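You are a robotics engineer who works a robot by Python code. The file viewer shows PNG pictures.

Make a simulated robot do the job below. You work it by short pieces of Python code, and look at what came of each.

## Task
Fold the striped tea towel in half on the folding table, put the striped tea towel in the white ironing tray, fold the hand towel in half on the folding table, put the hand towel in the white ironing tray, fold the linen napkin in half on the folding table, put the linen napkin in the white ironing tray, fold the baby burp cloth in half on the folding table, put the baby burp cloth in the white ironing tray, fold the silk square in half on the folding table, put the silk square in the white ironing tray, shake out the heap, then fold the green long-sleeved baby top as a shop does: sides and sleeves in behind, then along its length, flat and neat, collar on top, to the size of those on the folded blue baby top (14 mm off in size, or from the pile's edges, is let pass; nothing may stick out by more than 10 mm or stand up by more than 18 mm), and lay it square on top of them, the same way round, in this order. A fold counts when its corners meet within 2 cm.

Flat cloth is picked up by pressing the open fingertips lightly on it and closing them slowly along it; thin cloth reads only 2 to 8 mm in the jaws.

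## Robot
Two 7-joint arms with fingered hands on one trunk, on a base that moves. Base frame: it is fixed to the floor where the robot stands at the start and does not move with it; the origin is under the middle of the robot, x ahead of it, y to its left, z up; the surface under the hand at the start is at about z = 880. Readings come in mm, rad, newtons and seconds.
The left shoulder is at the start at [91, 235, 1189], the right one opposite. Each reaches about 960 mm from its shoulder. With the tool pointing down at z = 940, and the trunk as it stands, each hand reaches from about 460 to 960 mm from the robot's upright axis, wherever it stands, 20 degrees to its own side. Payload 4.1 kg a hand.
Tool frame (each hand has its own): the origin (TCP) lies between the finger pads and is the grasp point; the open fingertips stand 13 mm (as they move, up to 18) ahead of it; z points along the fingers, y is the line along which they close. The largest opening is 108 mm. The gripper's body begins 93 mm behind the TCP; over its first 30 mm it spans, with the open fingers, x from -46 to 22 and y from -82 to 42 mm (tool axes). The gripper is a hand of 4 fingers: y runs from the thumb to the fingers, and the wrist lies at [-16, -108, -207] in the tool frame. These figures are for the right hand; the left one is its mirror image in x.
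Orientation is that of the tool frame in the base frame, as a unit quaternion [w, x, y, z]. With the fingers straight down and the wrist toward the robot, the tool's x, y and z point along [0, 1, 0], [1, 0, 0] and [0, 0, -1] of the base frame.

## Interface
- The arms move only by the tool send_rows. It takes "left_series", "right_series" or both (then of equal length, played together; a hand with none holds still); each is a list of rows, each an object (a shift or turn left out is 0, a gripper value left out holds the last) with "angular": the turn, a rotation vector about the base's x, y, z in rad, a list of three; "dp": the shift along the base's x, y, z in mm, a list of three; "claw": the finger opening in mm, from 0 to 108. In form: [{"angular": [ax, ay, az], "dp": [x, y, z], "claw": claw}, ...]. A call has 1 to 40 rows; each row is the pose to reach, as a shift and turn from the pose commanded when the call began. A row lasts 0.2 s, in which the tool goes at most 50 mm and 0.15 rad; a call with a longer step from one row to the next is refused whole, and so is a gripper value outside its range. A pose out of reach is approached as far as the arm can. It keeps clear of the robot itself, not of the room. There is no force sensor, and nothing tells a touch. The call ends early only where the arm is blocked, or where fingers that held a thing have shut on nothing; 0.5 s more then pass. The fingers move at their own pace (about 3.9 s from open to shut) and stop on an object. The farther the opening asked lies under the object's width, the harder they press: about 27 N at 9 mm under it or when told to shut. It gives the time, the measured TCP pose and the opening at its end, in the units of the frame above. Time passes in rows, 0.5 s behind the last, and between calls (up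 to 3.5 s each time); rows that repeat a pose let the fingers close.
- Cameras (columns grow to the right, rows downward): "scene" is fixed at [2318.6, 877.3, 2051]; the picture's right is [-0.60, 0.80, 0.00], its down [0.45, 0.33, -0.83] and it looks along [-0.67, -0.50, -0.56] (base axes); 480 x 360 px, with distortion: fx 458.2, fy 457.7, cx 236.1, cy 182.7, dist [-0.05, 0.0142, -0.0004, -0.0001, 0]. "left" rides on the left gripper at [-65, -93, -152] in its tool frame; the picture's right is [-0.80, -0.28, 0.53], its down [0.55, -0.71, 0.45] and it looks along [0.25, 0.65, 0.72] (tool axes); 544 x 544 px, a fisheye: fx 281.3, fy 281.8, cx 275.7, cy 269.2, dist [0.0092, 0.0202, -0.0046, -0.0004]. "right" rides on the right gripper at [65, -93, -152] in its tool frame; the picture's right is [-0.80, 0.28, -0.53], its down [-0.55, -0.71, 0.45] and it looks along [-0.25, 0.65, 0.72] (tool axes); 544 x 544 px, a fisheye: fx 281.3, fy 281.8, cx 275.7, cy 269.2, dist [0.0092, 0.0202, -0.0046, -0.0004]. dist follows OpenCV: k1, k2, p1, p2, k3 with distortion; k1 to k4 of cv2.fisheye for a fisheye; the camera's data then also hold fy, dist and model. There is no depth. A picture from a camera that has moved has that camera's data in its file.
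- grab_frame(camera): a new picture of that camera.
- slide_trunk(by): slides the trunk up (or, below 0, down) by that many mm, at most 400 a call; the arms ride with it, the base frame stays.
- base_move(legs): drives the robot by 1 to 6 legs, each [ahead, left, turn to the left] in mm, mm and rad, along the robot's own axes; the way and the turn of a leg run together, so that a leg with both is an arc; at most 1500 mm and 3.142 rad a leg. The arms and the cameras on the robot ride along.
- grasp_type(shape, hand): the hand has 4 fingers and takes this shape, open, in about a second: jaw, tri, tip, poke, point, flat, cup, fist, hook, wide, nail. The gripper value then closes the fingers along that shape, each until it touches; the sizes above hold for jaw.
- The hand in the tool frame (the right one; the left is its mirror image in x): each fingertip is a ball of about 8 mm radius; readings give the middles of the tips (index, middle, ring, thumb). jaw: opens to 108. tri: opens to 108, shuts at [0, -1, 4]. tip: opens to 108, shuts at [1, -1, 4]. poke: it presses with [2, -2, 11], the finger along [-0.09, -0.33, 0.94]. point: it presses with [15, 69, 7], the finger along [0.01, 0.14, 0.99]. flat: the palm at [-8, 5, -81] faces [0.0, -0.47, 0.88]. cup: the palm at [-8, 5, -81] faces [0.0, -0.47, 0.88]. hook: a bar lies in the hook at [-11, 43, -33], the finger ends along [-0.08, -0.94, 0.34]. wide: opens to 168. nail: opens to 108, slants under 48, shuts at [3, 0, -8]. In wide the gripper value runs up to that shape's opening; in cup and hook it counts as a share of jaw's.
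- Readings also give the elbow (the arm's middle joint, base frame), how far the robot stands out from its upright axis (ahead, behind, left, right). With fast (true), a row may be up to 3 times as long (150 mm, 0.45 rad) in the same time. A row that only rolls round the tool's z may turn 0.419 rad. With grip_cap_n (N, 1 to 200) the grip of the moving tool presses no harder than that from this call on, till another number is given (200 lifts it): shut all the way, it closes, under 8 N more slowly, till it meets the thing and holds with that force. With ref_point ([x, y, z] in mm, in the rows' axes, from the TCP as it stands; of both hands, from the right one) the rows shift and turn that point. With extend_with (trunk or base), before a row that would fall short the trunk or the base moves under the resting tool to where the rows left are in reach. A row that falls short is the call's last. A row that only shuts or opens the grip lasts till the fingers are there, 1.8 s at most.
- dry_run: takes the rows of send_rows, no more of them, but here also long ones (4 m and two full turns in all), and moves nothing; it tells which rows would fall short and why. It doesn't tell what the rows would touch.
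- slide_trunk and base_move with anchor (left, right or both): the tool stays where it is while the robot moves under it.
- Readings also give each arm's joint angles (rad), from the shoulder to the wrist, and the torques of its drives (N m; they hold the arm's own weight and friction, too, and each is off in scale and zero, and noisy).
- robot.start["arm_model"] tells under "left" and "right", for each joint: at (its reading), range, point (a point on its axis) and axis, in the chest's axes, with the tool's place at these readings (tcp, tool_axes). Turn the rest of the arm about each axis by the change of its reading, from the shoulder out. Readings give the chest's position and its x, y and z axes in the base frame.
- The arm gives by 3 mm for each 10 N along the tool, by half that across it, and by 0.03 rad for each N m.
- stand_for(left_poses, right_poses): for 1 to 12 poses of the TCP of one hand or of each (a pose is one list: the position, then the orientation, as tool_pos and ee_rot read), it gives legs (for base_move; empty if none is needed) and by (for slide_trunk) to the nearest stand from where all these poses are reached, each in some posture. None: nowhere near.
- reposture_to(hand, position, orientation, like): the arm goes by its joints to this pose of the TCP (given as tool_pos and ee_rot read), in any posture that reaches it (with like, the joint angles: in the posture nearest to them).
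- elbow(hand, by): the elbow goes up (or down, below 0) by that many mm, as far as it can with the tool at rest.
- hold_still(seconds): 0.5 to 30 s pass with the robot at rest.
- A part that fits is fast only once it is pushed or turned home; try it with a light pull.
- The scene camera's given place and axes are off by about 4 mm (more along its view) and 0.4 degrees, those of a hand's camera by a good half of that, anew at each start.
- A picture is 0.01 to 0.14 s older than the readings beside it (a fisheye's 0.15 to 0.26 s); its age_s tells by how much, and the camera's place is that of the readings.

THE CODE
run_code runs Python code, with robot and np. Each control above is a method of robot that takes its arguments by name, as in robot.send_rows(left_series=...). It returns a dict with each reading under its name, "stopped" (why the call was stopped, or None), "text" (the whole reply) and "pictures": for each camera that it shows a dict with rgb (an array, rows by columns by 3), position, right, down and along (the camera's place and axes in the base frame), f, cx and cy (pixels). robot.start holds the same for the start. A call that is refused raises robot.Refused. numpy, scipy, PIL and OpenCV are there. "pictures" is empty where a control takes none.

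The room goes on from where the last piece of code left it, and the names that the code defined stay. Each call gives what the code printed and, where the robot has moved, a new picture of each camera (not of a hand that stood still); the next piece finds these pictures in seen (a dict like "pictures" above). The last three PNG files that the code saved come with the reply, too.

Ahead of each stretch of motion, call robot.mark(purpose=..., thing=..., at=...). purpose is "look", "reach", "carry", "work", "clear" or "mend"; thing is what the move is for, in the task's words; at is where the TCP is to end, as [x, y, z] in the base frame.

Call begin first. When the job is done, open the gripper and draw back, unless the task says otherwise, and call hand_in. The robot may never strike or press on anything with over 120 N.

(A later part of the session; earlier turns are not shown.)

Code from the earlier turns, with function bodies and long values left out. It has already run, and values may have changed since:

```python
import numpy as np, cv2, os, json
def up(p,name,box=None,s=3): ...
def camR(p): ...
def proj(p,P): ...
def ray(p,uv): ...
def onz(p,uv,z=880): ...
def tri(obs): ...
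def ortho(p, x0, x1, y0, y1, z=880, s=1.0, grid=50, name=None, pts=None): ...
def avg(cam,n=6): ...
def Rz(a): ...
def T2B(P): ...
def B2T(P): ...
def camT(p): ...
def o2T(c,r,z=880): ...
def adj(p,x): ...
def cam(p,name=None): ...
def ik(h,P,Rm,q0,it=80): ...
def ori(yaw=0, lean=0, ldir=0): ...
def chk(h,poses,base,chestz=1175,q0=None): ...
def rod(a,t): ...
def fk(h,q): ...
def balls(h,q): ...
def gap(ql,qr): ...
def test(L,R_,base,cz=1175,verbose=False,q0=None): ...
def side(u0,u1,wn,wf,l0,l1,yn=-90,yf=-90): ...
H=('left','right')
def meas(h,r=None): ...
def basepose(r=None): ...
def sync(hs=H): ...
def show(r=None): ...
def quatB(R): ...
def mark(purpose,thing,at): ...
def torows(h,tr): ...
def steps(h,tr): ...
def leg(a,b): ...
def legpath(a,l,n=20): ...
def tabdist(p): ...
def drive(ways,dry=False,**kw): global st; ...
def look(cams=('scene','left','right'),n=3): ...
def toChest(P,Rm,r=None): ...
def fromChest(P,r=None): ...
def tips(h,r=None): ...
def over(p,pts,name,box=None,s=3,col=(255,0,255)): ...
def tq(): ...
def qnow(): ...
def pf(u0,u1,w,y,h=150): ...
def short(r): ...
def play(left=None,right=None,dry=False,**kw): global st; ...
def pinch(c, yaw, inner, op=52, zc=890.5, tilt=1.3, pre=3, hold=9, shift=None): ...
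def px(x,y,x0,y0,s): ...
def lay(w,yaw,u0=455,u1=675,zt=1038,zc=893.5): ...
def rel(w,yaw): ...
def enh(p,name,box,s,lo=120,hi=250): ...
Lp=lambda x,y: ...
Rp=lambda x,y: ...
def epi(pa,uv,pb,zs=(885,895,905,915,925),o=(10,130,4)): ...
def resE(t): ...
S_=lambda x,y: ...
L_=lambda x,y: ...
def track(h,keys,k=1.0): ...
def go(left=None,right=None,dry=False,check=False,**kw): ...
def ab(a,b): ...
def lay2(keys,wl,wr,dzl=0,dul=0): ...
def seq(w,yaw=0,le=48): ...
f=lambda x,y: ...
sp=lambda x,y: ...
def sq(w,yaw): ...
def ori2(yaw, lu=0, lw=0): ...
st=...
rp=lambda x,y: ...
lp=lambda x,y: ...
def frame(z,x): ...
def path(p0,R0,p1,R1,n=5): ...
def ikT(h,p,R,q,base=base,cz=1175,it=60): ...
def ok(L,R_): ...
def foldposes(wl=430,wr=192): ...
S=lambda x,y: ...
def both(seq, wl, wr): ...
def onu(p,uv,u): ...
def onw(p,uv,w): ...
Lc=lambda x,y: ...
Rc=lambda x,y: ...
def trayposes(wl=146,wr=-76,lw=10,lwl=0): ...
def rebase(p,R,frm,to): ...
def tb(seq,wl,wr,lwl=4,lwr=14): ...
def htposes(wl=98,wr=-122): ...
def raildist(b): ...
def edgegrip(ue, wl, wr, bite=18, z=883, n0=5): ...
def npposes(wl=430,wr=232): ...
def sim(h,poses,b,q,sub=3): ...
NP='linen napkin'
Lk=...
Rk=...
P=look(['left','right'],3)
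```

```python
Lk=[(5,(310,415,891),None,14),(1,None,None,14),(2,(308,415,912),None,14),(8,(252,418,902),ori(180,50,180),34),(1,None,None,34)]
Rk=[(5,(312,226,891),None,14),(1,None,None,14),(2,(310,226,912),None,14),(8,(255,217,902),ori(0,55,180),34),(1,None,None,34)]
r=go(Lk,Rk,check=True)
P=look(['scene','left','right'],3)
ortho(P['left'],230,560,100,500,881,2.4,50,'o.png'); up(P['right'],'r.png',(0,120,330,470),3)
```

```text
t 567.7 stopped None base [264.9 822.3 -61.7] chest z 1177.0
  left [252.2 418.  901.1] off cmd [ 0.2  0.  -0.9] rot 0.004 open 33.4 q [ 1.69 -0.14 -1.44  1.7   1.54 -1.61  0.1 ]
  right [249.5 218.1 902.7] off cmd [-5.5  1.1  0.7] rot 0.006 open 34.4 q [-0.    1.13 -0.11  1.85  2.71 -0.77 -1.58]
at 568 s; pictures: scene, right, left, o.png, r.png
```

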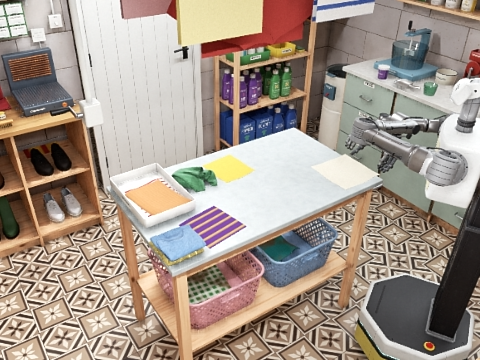

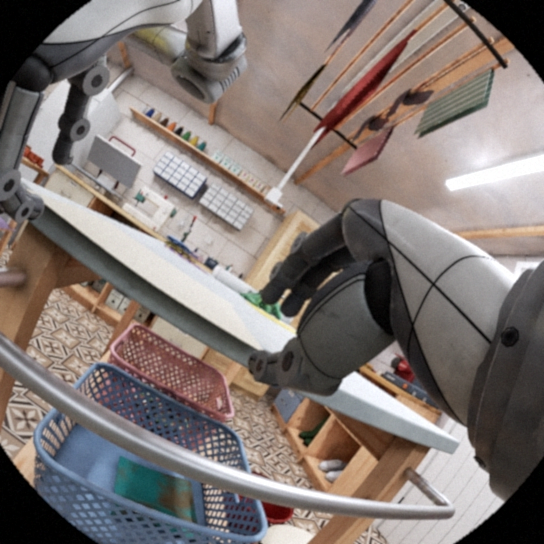

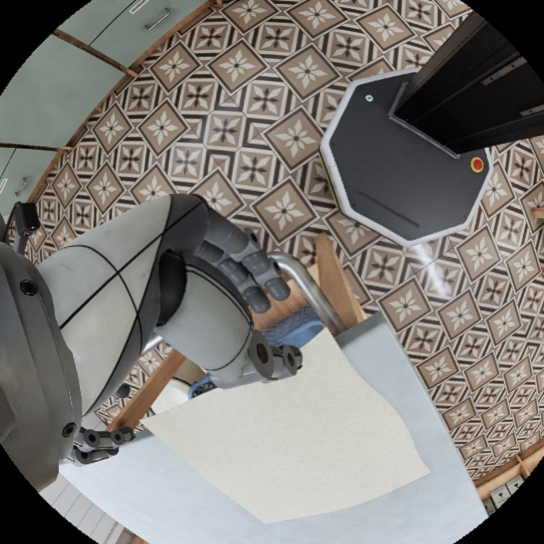

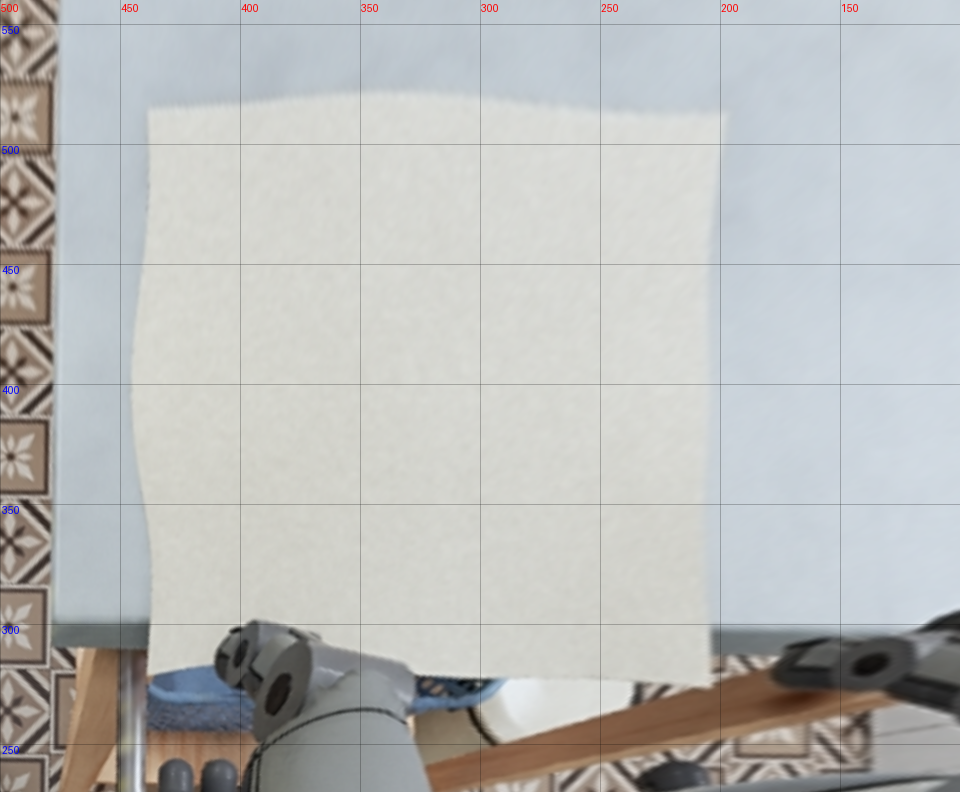

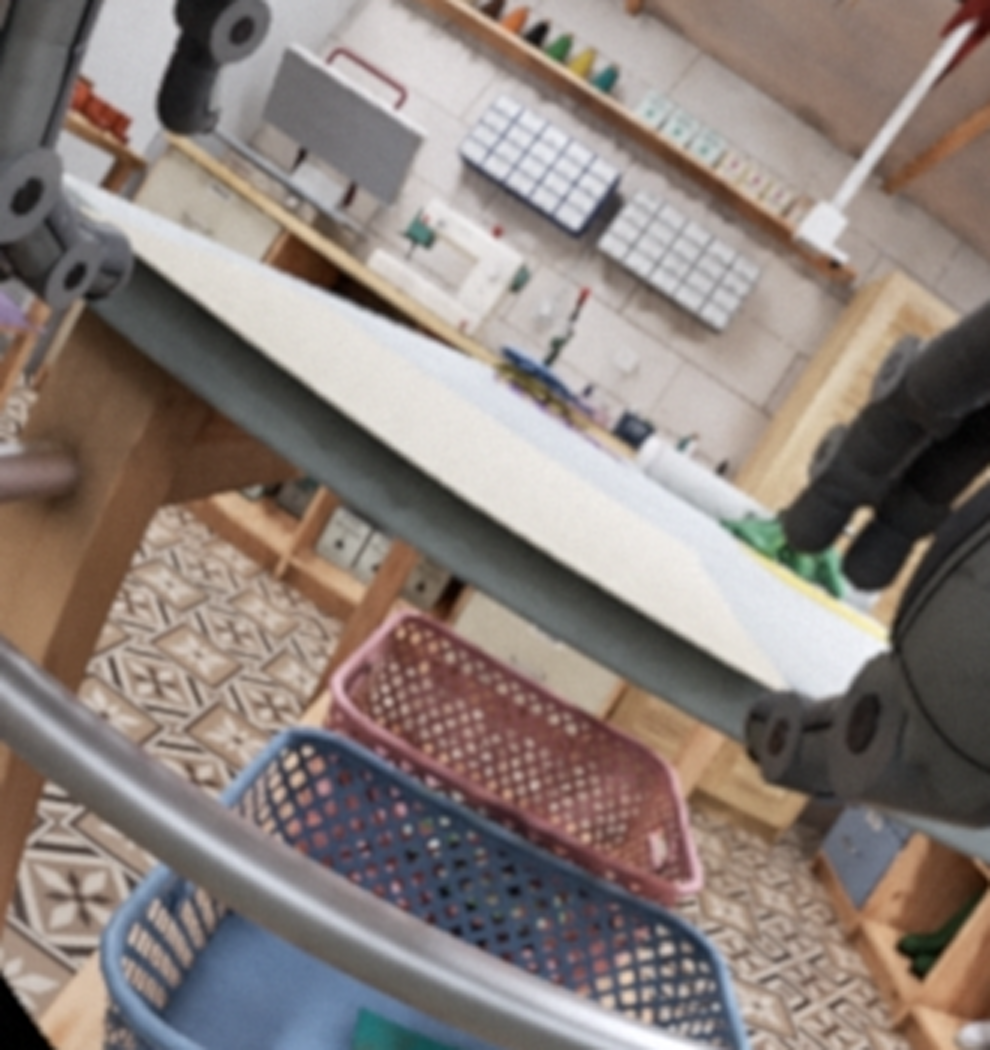

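```python
sync()
Lk,Rk=edgegrip((278,275),419,222,bite=16,z=882)
mark('reach',NP,(288,222,883))
r=go(Lk,Rk,check=True)
for h in H: print(st[h+'_fingertips'])
mark('work',NP,(268,224,1135))
Lk,Rk=both([(5,325,965,0,35),(5,345,1070,0,18),(3,325,1125,0,12),(4,268,1135,0,10),(2,268,1135,0,10)],418,223)
r=go(Lk,Rk,check=True)
```

```text
t 573.0 stopped None base [264.9 822.3 -61.7] chest z 1176.7
  left [291.7 418.8 884.2] off cmd [ 0.2 -0.2  1.2] rot 0.000 open 1.6 q [ 1.73 -0.05 -1.55  1.79  1.56 -1.49  0.1 ]
  right [287.8 222.2 883.5] off cmd [-0.7  0.2  0.5] rot 0.000 open 0.7 q [ 0.02  0.94 -0.07  1.89  2.42 -0.77 -1.39]
[[-7.7, 5.9, 4.2], [9.8, 8.8, 4.3], [27.6, 4.1, -1.5], [-0.7, -6.5, 2.4]]
[[9.6, 9.6, 3.8], [-9.1, 8.8, 3.9], [-26.8, 2.4, -0.5], [1.6, -3.9, 3.0]]
t 577.7 stopped None base [264.9 822.3 -61.7] chest z 1177.3
  left [ 268.2  417.3 1135.9] off cmd [ 0.2 -0.7  0.9] rot 0.006 open 0.0 q [ 1.76  0.34 -0.96  1.97  1.88 -1.3  -0.02]
  right [ 267.8  223.5 1135.3] off cmd [-0.2  0.5  0.3] rot 0.004 open 0.0 q [ 1.03  1.66 -0.64  2.18  2.12 -0.93 -0.27]
at 578 s; pictures: scene, right, left
```

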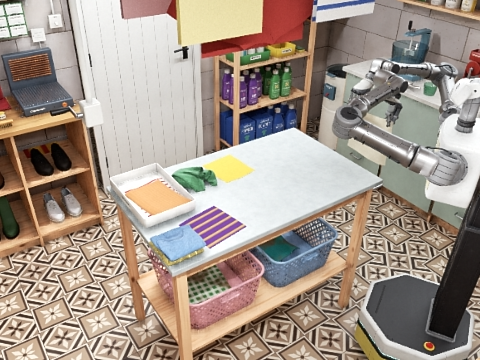

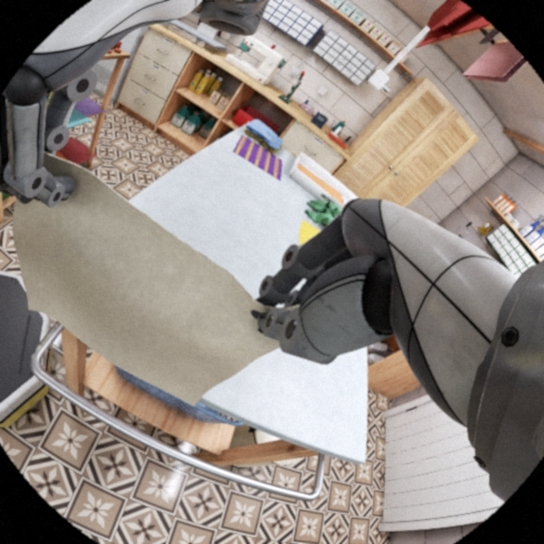

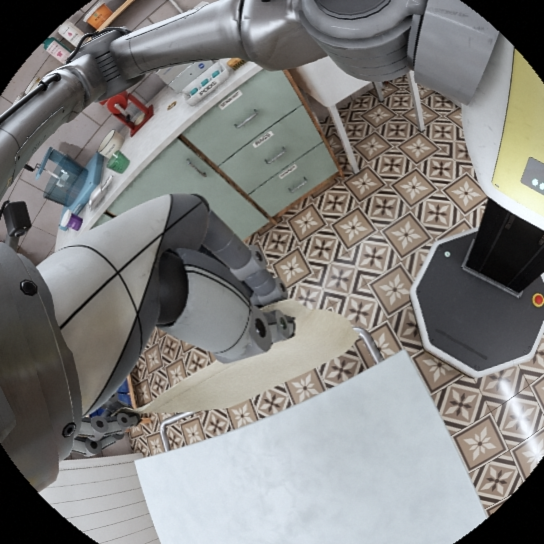

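```python
Lk,Rk=both([(4,266,1072,0,10),(6,352,1068,0,10),(4,420,1012,0,6),(5,484,965,0,0),(2,484,965,0,0)],419,222)
mark('work',NP,(484,222,965))
r=go(Lk,Rk,check=True)
P=look(['scene','left','right'],3)
ortho(P['left'],230,560,100,500,881,2.4,50,'o.png'); ortho(P['right'],230,560,100,500,881,2.4,50,'o2.png')
```

```text
t 583.3 stopped None base [264.9 822.3 -61.5] chest z 1176.3
  left [485.5 418.5 966. ] off cmd [ 1.5 -0.5  1. ] rot 0.006 open 0.0 q [ 1.23  0.8  -1.02  2.16  1.83 -1.19 -0.54]
  right [484.6 223.3 966.1] off cmd [0.6 1.3 1.1] rot 0.002 open 0.0 q [ 1.18  0.97 -1.08  1.99  1.37 -0.99  0.19]
at 583 s; pictures: scene, right, left, o.png, o2.png
```

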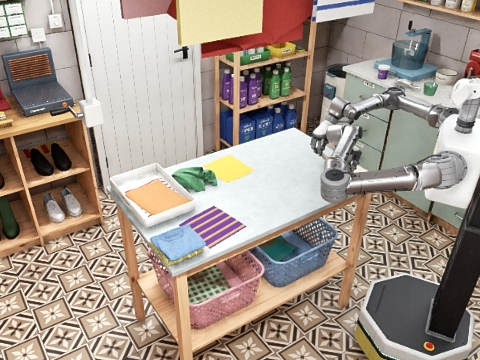

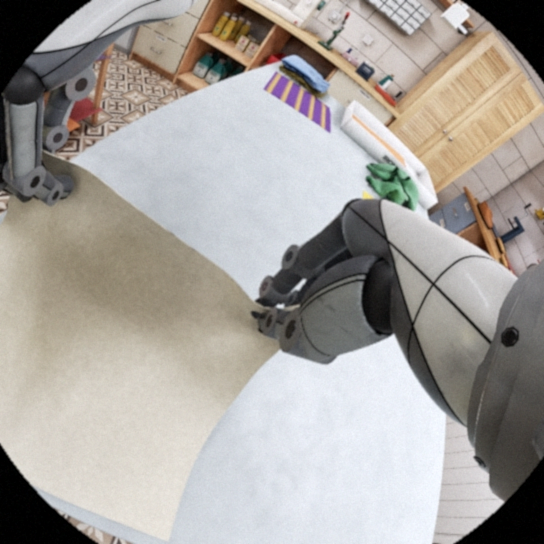

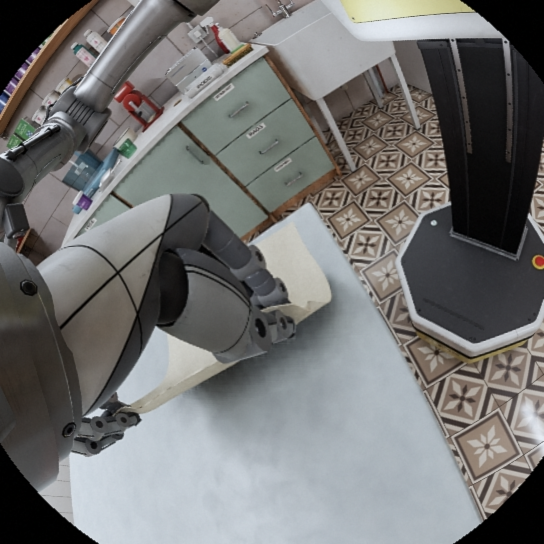

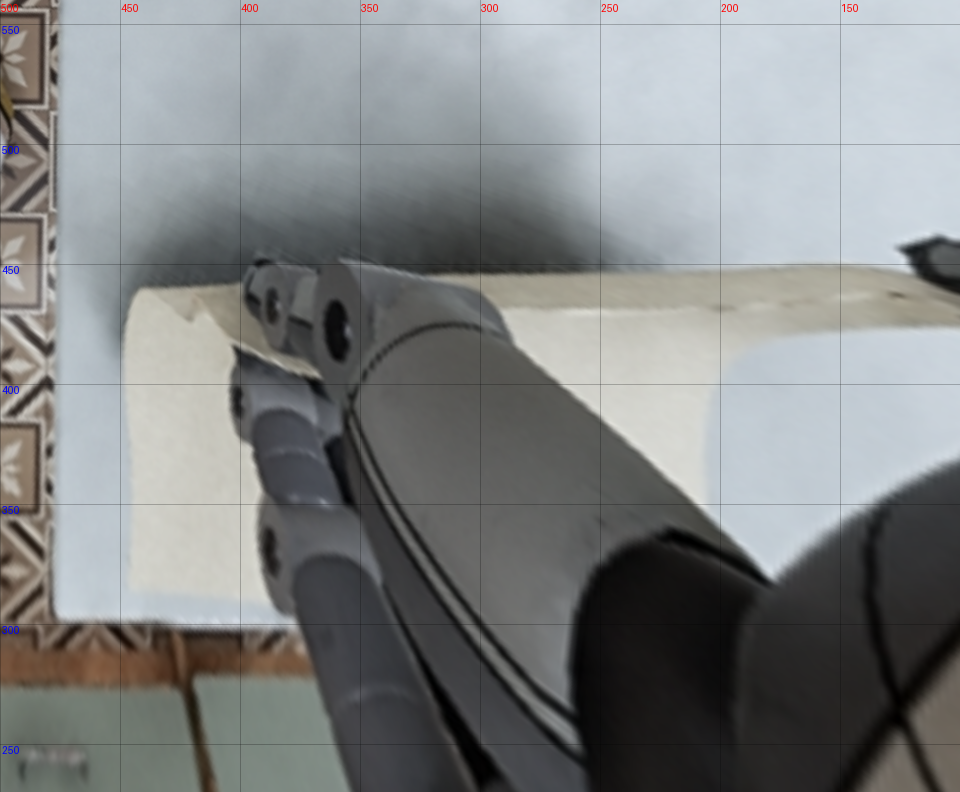

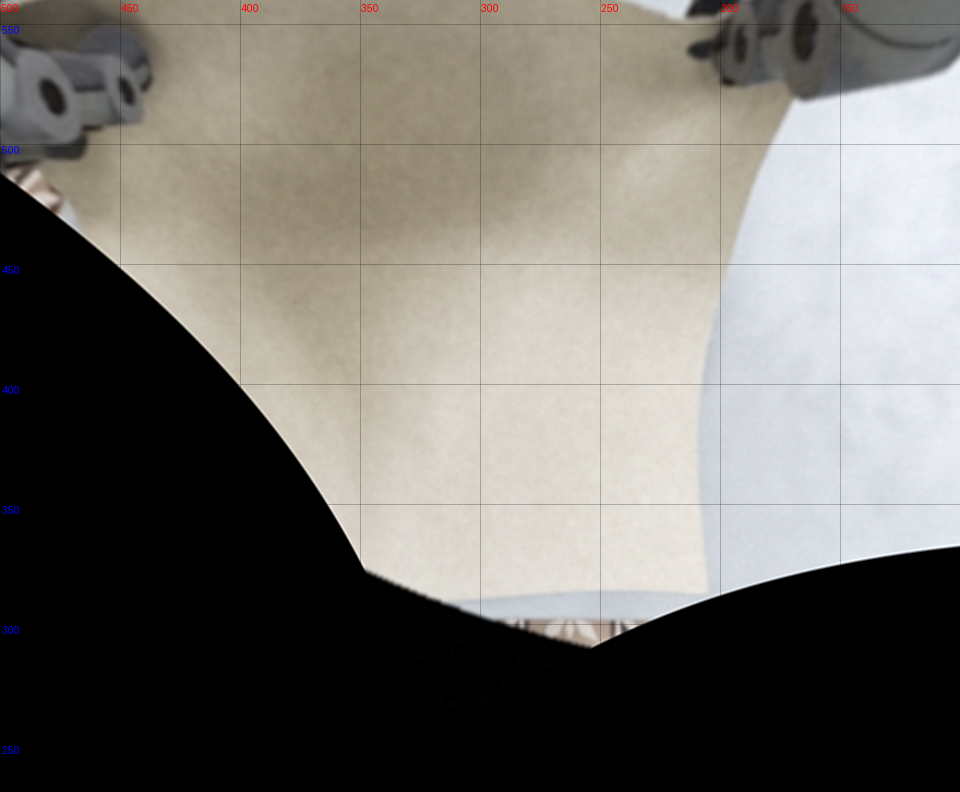

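```python
Lk=[(3,(448,422,992),ori(180,10,180),0),(3,(405,425,975),ori(180,22,180),0),(3,(368,426,942),ori(180,32,180),0),(3,(348,426,922),ori(180,40,180),0),(2,None,None,0)]
Rk=[(3,(448,224,992),ori(0,10,180),0),(3,(405,225,975),ori(0,22,180),0),(3,(368,226,942),ori(0,32,180),0),(3,(348,226,922),ori(0,40,180),0),(2,None,None,0)]
mark('work',NP,(348,226,922))
r=go(Lk,Rk,check=True)
P=look(['scene','left','right'],3)
ortho(P['left'],260,500,150,500,881,2.8,50,'o.png'); enh(P['left'],'l.png',(70,230,400,480),3,80,255); enh(P['right'],'r.png',(0,110,330,440),3,60,255)
```

```text
t 586.6 stopped None base [264.9 822.3 -61.7] chest z 1178.1
  left [348.3 424.6 922.9] off cmd [ 0.3 -1.4  0.9] rot 0.010 open 0.0 q [ 1.62  0.21 -1.42  2.04  1.52 -1.47  0.08]
  right [348.2 228.2 922.5] off cmd [0.2 2.2 0.5] rot 0.006 open 0.0 q [ 0.35  1.24 -0.51  2.13  2.08 -0.38 -0.87]
at 587 s; pictures: scene, right, left, o.png, l.png, r.png
```

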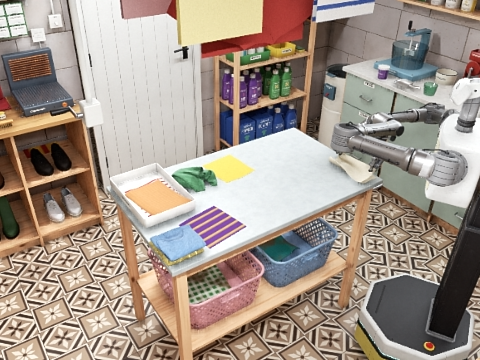

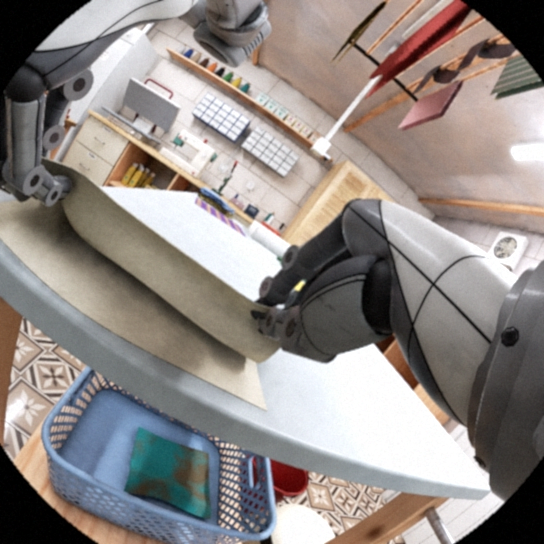

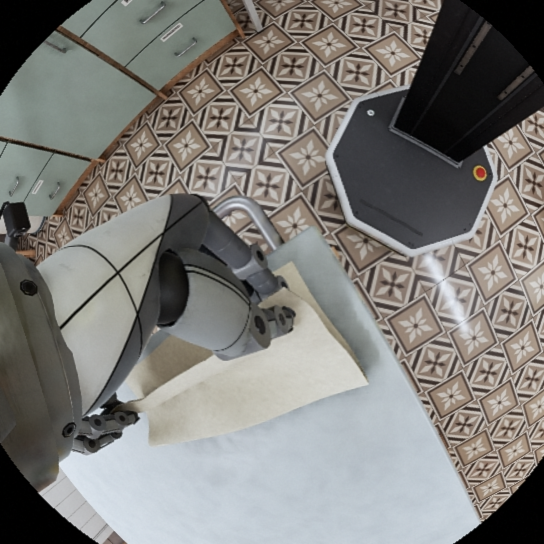

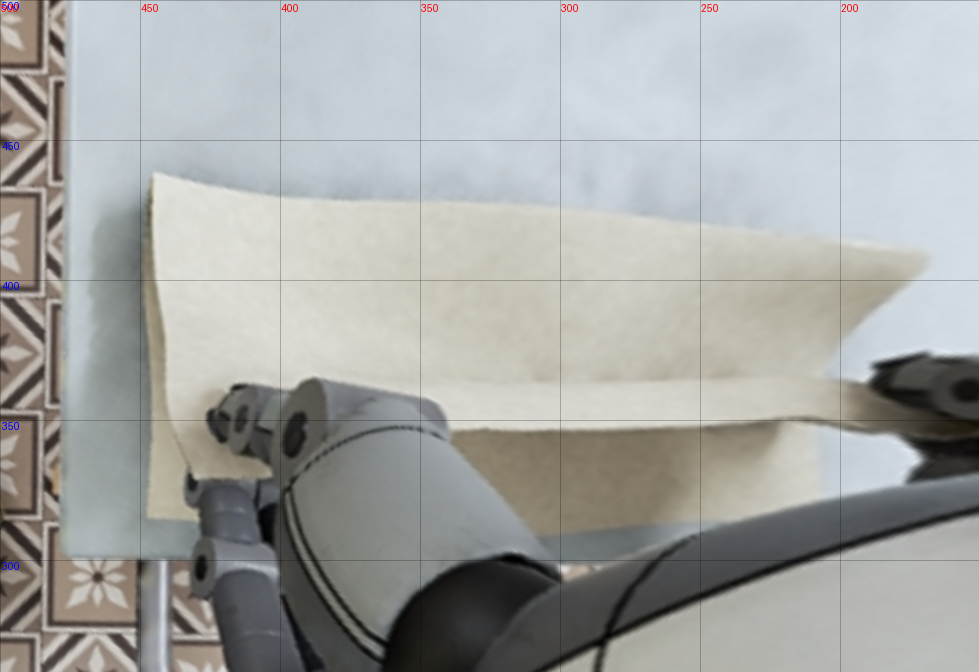

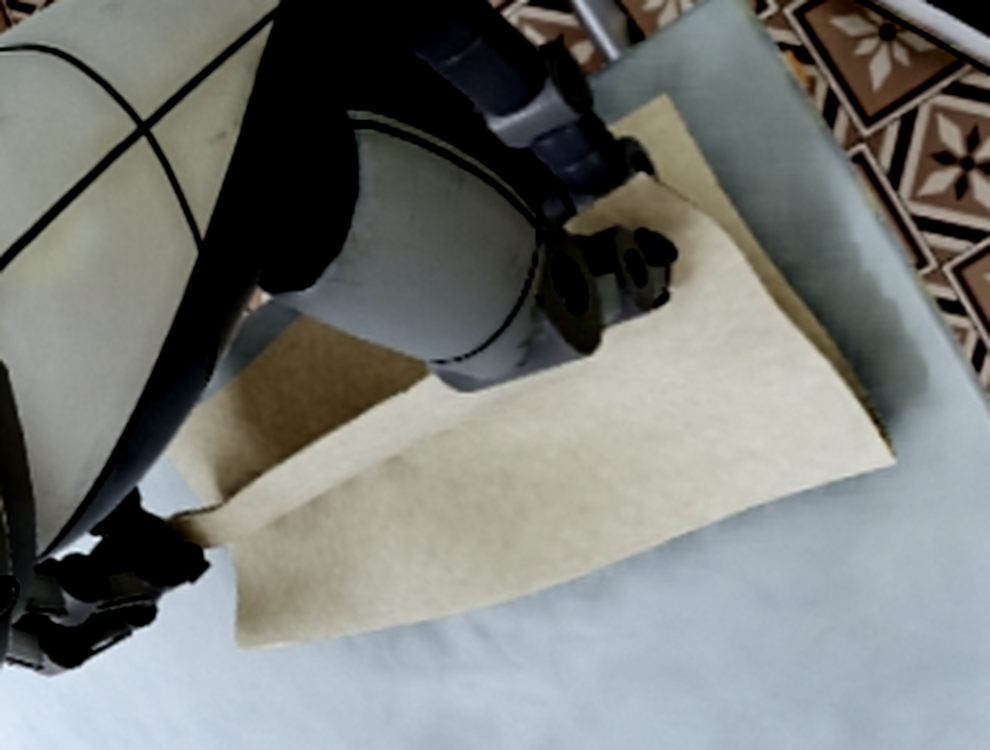

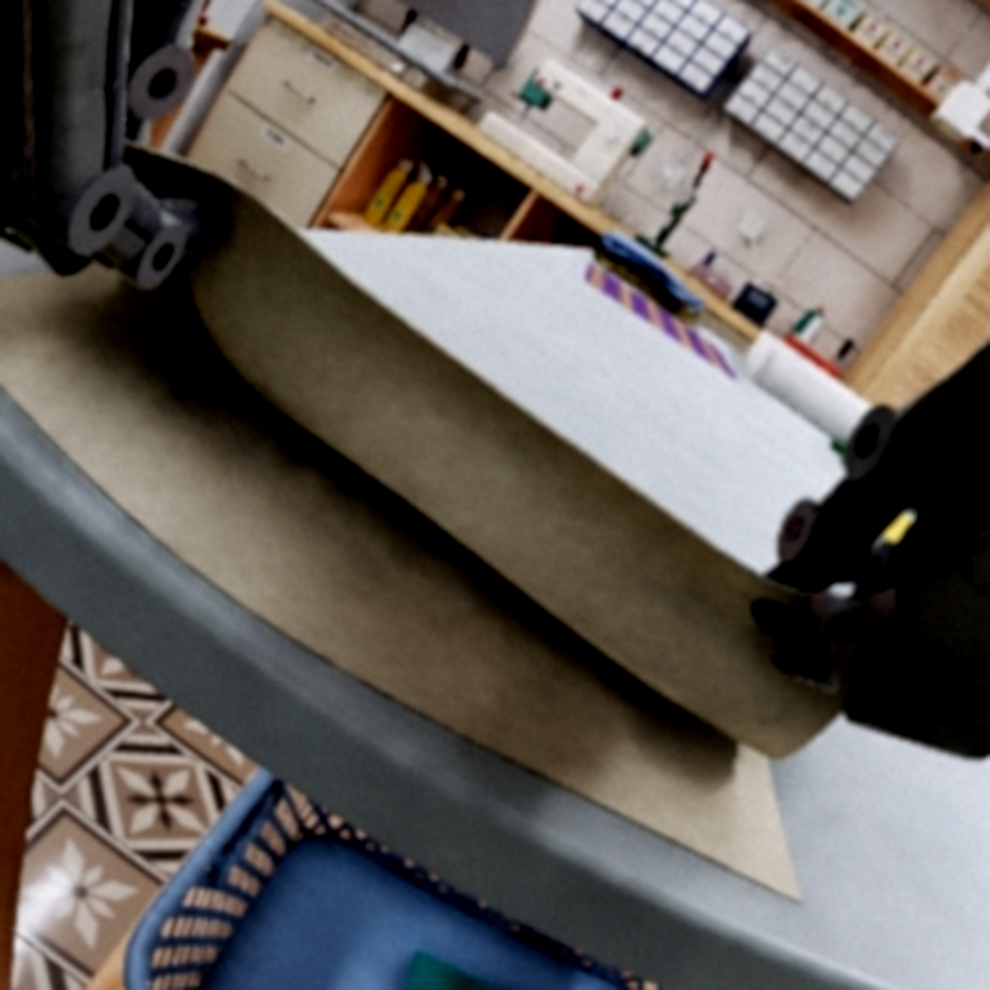

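```python
up(P['scene'],'s.png',(315,130,395,200),12)
Lc=lambda x,y:(P['left'],px(x,y,70,230,3))
print(P['left']['position'],P['right']['position'])
for z in (885,895,905,915,925): print(z,np.round(onz(*Lc(241,645),z)),np.round(onz(*Lc(895,463),z)),np.round(onz(*Lc(645,173),z+20)))
```

```text
[ 322.85090122  489.22336982 1099.3       ] [179.44416264 291.92403548 979.5       ]
885 [406. 176. 885.] [436. 446. 885.] [329. 437. 905.]
895 [402. 191. 895.] [431. 448. 895.] [329. 440. 915.]
905 [398. 205. 905.] [426. 450. 905.] [328. 443. 925.]
915 [394. 220. 915.] [420. 452. 915.] [328. 445. 935.]
925 [390. 234. 925.] [415. 454. 925.] [328. 448. 945.]
at 587 s; pictures: s.png
```

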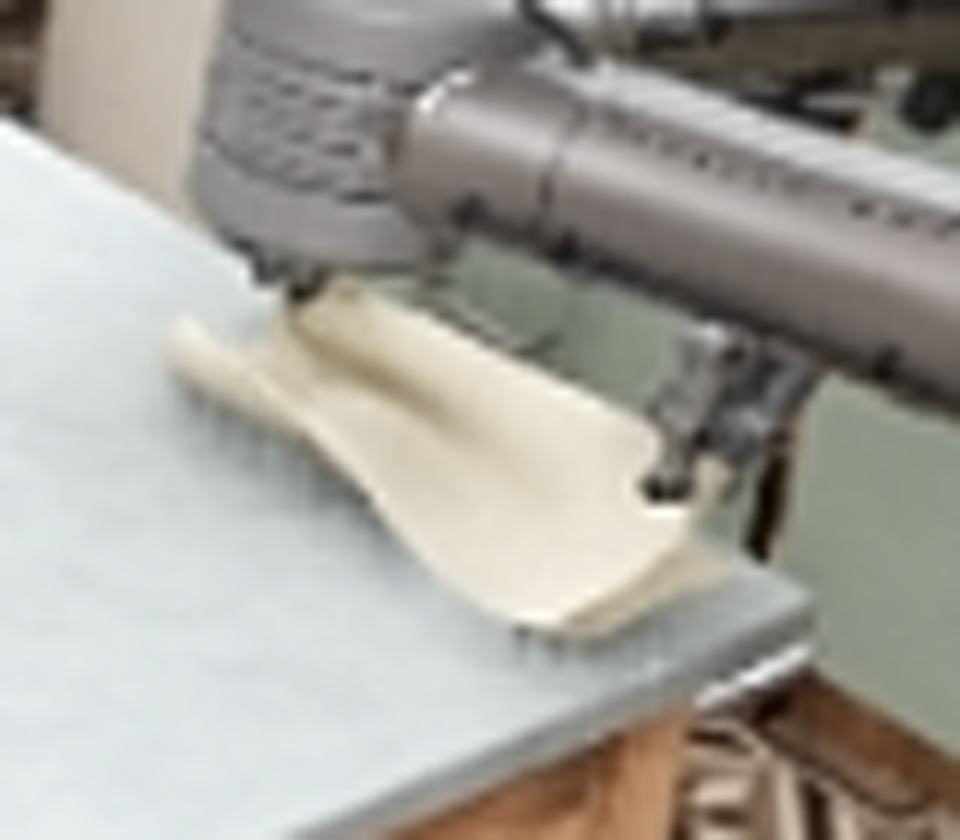

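```python
mark('work',NP,(334,225,903))
Lk=[(3,(335,428,903),ori(180,42,180),0),(1,None,None,0),(1,(335,428,904),None,28),(3,(335,428,913),None,28),(2,None,None,28)]
Rk=[(3,(334,224,903),ori(0,42,180),0),(1,None,None,0),(1,(334,224,904),None,28),(3,(334,224,913),None,28),(2,None,None,28)]
r=go(Lk,Rk,check=True)
mark('clear',NP,(350,228,945))
Lk=[(3,(312,428,925),None,28),(6,(340,424,950),ori(180,10,180),16),(1,None,None,14)]
Rk=[(3,(311,224,925),None,28),(6,(340,228,950),ori(0,10,180),16),(1,None,None,14)]
r=go(Lk,Rk,check=True)
P=look(['scene','left','right'],3)
ortho(P['left'],260,500,150,500,882,2.8,50,'o.png'); ortho(P['right'],260,500,150,500,882,2.8,50,'o2.png');up(P['scene'],'s.png',(315,130,395,200),12)
```

```text
t 588.9 stopped None base [264.9 822.3 -61.7] chest z 1175.6
  left [335.3 428.2 913.2] off cmd [0.3 0.2 0.2] rot 0.008 open 28.6 q [ 1.63  0.16 -1.44  2.    1.52 -1.49  0.1 ]
  right [333.9 223.8 912.6] off cmd [-0.1 -0.2 -0.4] rot 0.004 open 29.0 q [ 0.26  1.2  -0.4   2.09  2.16 -0.45 -0.99]
t 591.8 stopped None base [264.9 822.3 -61.7] chest z 1176.0
  left [340.5 423.9 950.3] off cmd [ 0.5 -0.1  0.3] rot 0.003 open 14.4 q [ 1.39  0.44 -1.21  2.17  1.52 -1.21 -0.09]
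  right [339.9 227.7 950.2] off cmd [-0.1 -0.3  0.2] rot 0.006 open 13.3 q [ 0.85  1.38 -0.91  2.25  1.51 -0.68 -0.06]
at 592 s; pictures: scene, right, left, o.png, o2.png, s.png
```

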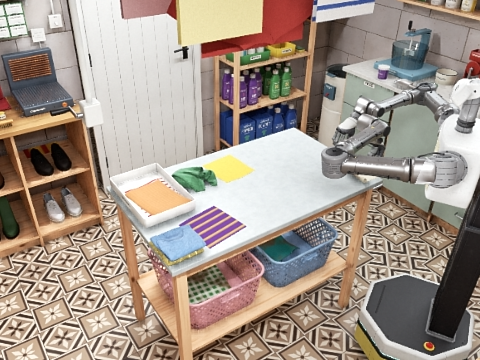

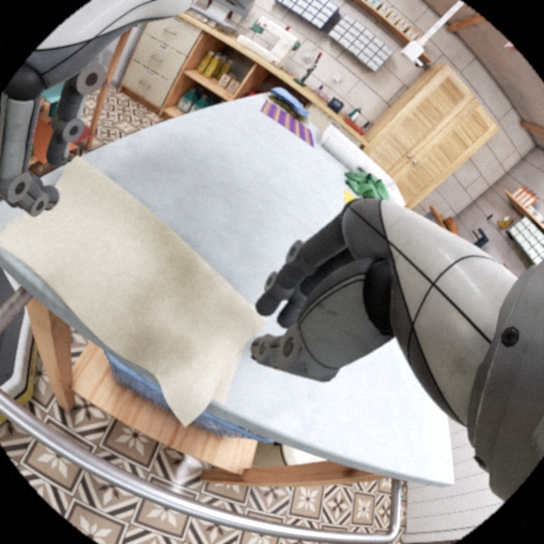

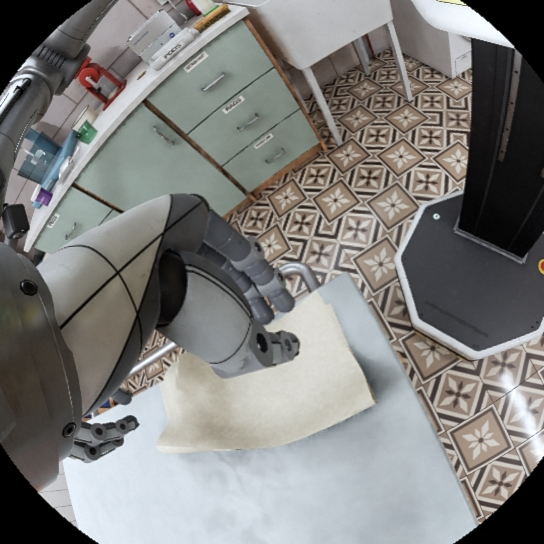

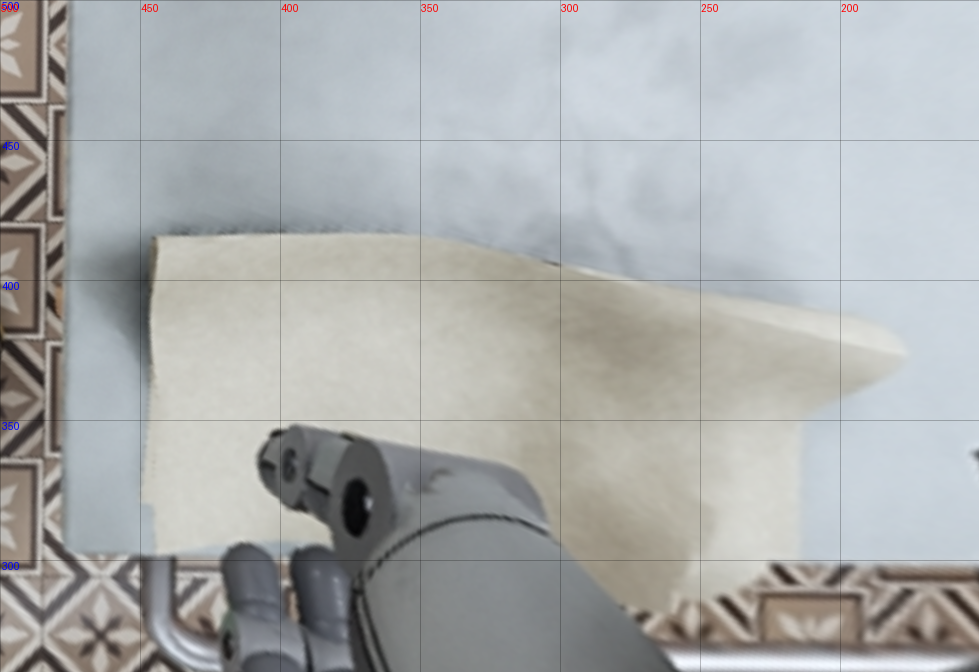

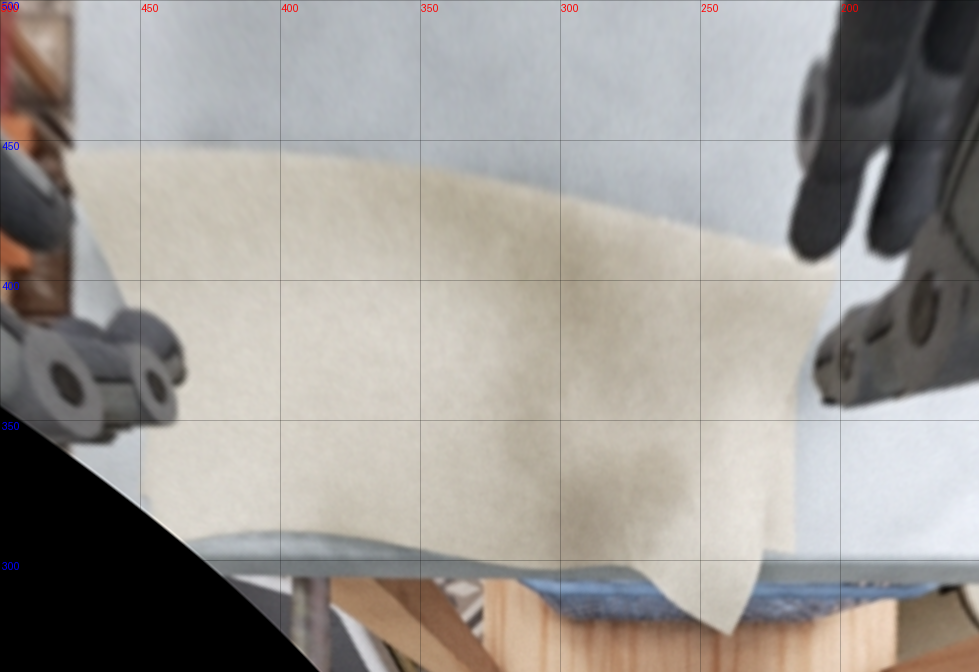

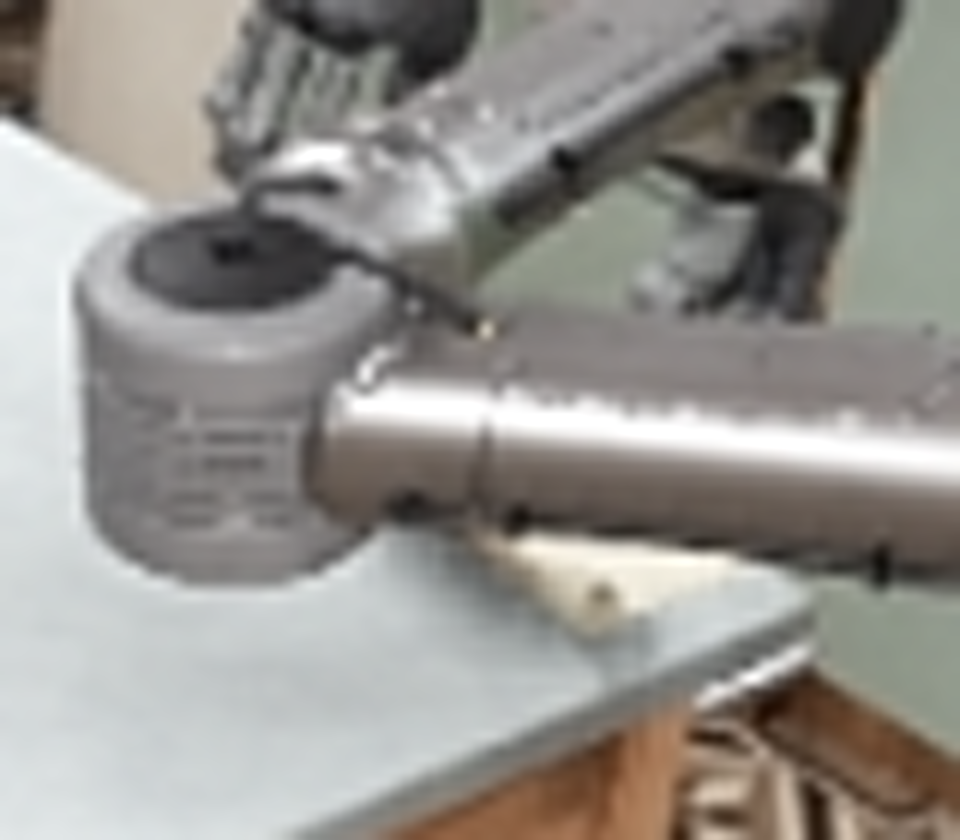

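```python
mark('mend',NP,(380,228,902))
Lk=[(4,(371,420,912),ori(180,0,180),14),(2,(371,420,901),None,14),(1,None,None,14),(5,(389,423,901),None,14),(1,None,None,14),(3,(389,423,935),None,14),(1,None,None,14)]
Rk=[(4,(347,246,912),ori(0,0,180),14),(2,(347,246,901),None,14),(1,None,None,14),(5,(380,229,901),None,14),(1,None,None,14),(3,(380,229,935),None,14),(1,None,None,14)]
r=go(Lk,Rk,check=True)
P=look(['scene','left','right'],3)
ortho(P['left'],260,500,150,500,882,2.8,50,'o.png'); ortho(P['right'],260,500,150,500,882,2.8,50,'o2.png'); enh(P['right'],'r.png',(0,110,330,480),2.7,60,255)
```

```text
t 595.6 stopped None base [264.9 822.3 -61.7] chest z 1177.1
  left [389.  423.1 935.3] off cmd [0.  0.1 0.3] rot 0.004 open 14.4 q [ 1.25  0.6  -1.15  2.2   1.6  -1.1  -0.31]
  right [379.8 228.8 934.1] off cmd [-0.2 -0.2 -0.9] rot 0.004 open 13.7 q [ 0.99  1.2  -1.01  2.17  1.39 -0.91  0.09]
at 596 s; pictures: scene, right, left, o.png, o2.png, r.png
```

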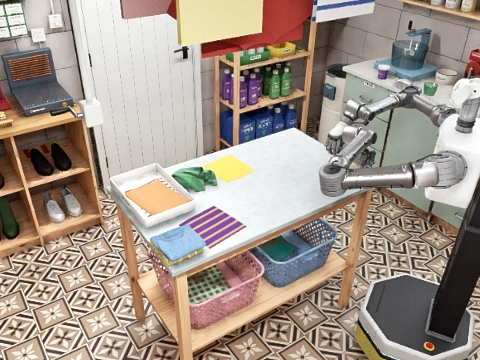

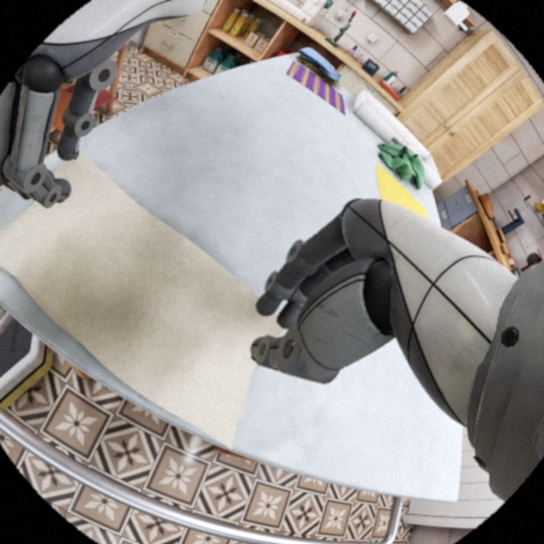

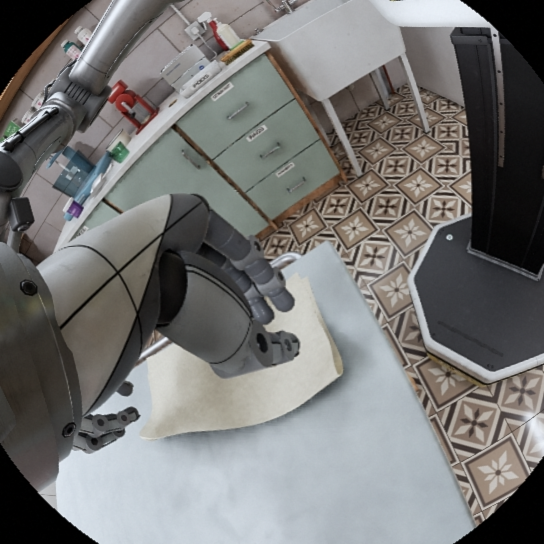

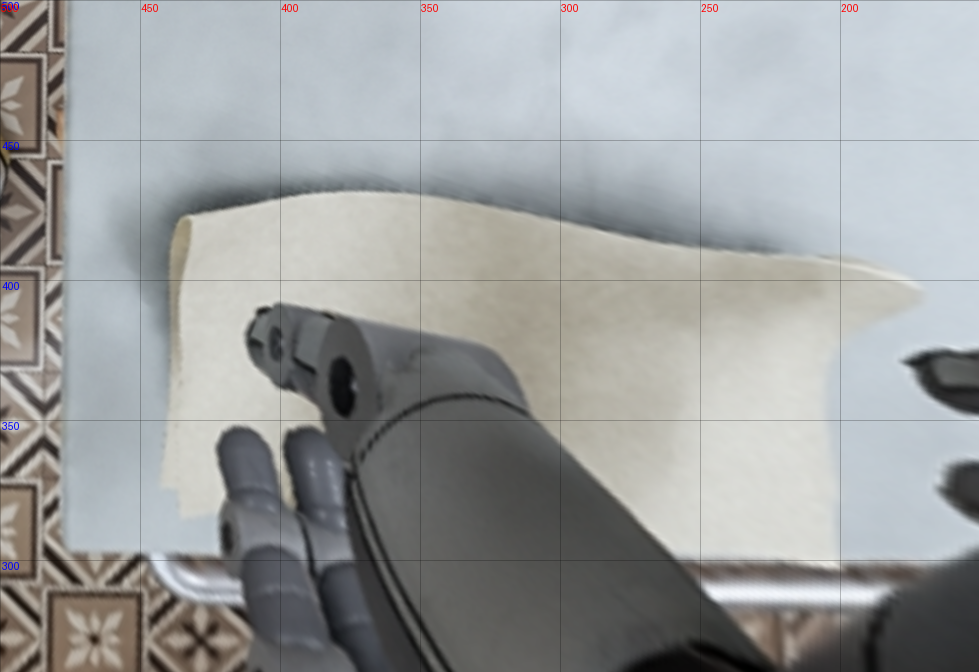

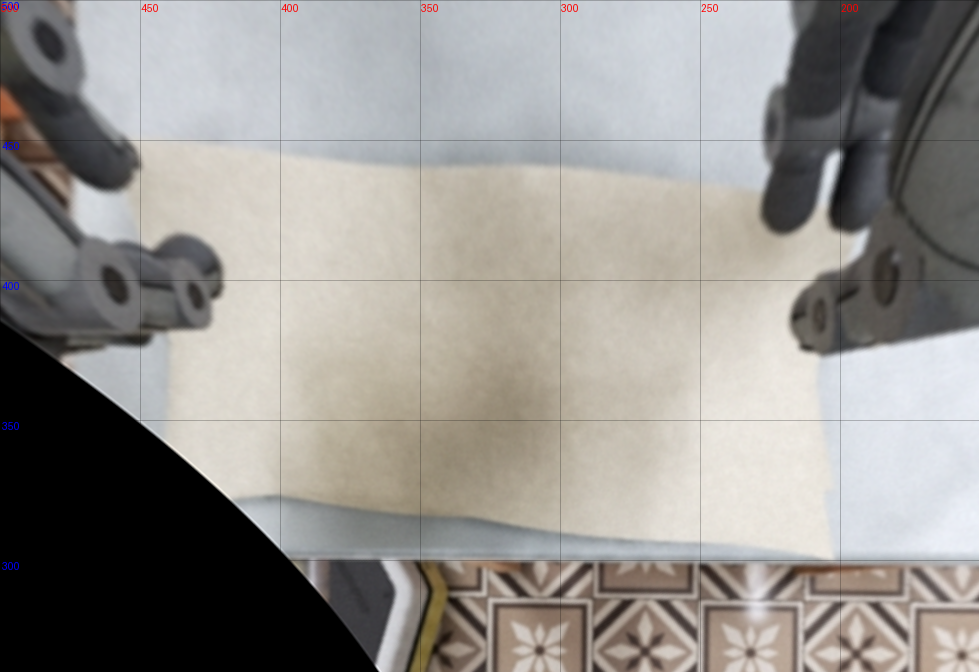

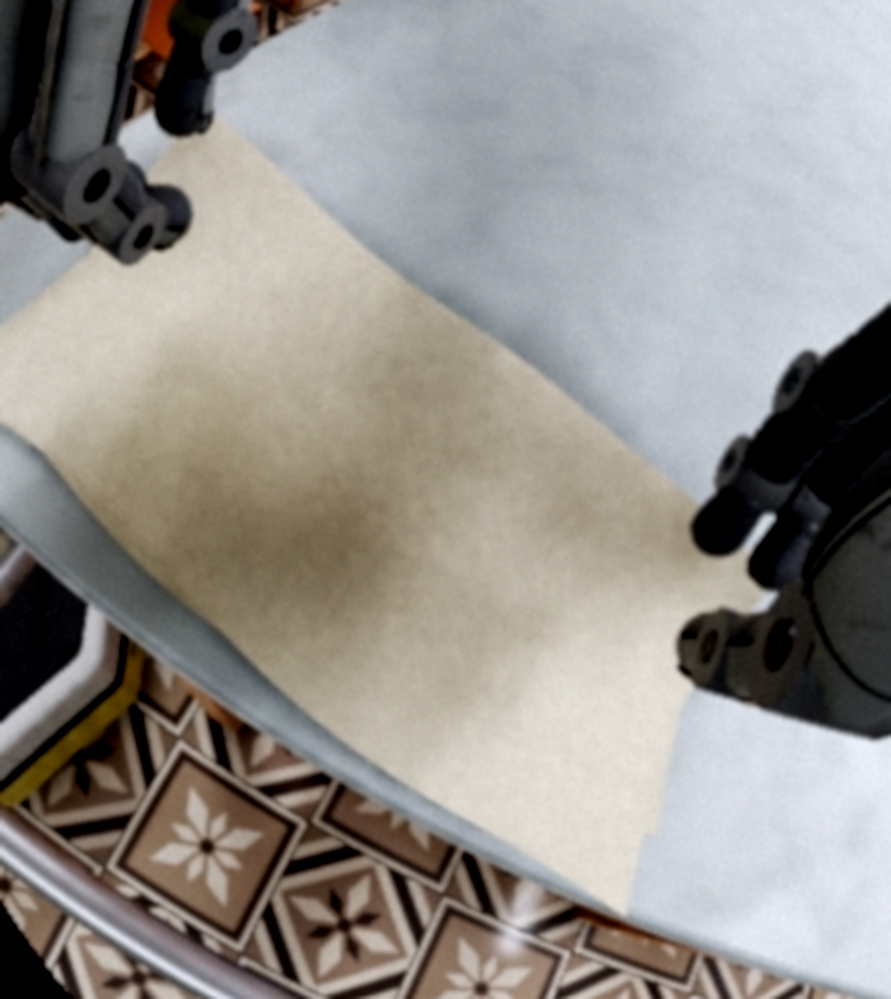

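```python
mark('mend',NP,(285,222,872))
def stroke(w,u0,u1,z): return [(2,(u0,w,z+7),None,34),(1,(u0,w,z),None,34),(1,None,None,34),(3,(u1,w,z),None,34),(1,(u1,w,z+7),None,34)]
Lk=[(7,(300,422,935),ori(180,40,180),30),(4,(283,422,895),ori(180,50,180),34)]+stroke(422,302,285,871)+stroke(422,302,288,871)+[(2,(280,419,884),None,34),(1,None,None,34)]
Rk=[(7,(300,224,935),ori(0,42,180),30),(4,(283,222,895),ori(0,55,180),34)]+stroke(222,302,286,869.5)+stroke(222,302,294,869.5)+[(2,(280,222,884),None,34),(1,None,None,34)]
for h,R in (('left',ori(180,50,180)),('right',ori(0,55,180))):
    s=-1 if h=='left' else 1
    print(h,np.round(np.array([[9*s,25,4],[-2*s,-25,2.5]])@R.T,1).tolist())
r=go(Lk,Rk,check=True)
P=look(['scene','left','right'],3)
ortho(P['left'],260,500,150,500,882,2.8,50,'o.png'); enh(P['right'],'r.png',(0,110,330,440),3,60,255)
```

```text
left [[-13.0, 9.0, -21.7], [18.0, -2.0, 17.5]]
right [[17.6, 9.0, 18.2], [-12.3, -2.0, -21.9]]
t 602.5 stopped None base [264.9 822.3 -61.7] chest z 1176.6
  left [280.5 419.4 884.4] off cmd [0.5 0.4 0.4] rot 0.004 open 32.8 q [ 1.71 -0.08 -1.53  1.77  1.55 -1.51  0.11]
  right [279.3 222.1 883.7] off cmd [-0.7  0.1 -0.3] rot 0.003 open 33.0 q [ 0.01  0.97 -0.07  1.89  2.47 -0.77 -1.43]
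at 603 s; pictures: scene, right, left, o.png, r.png
```

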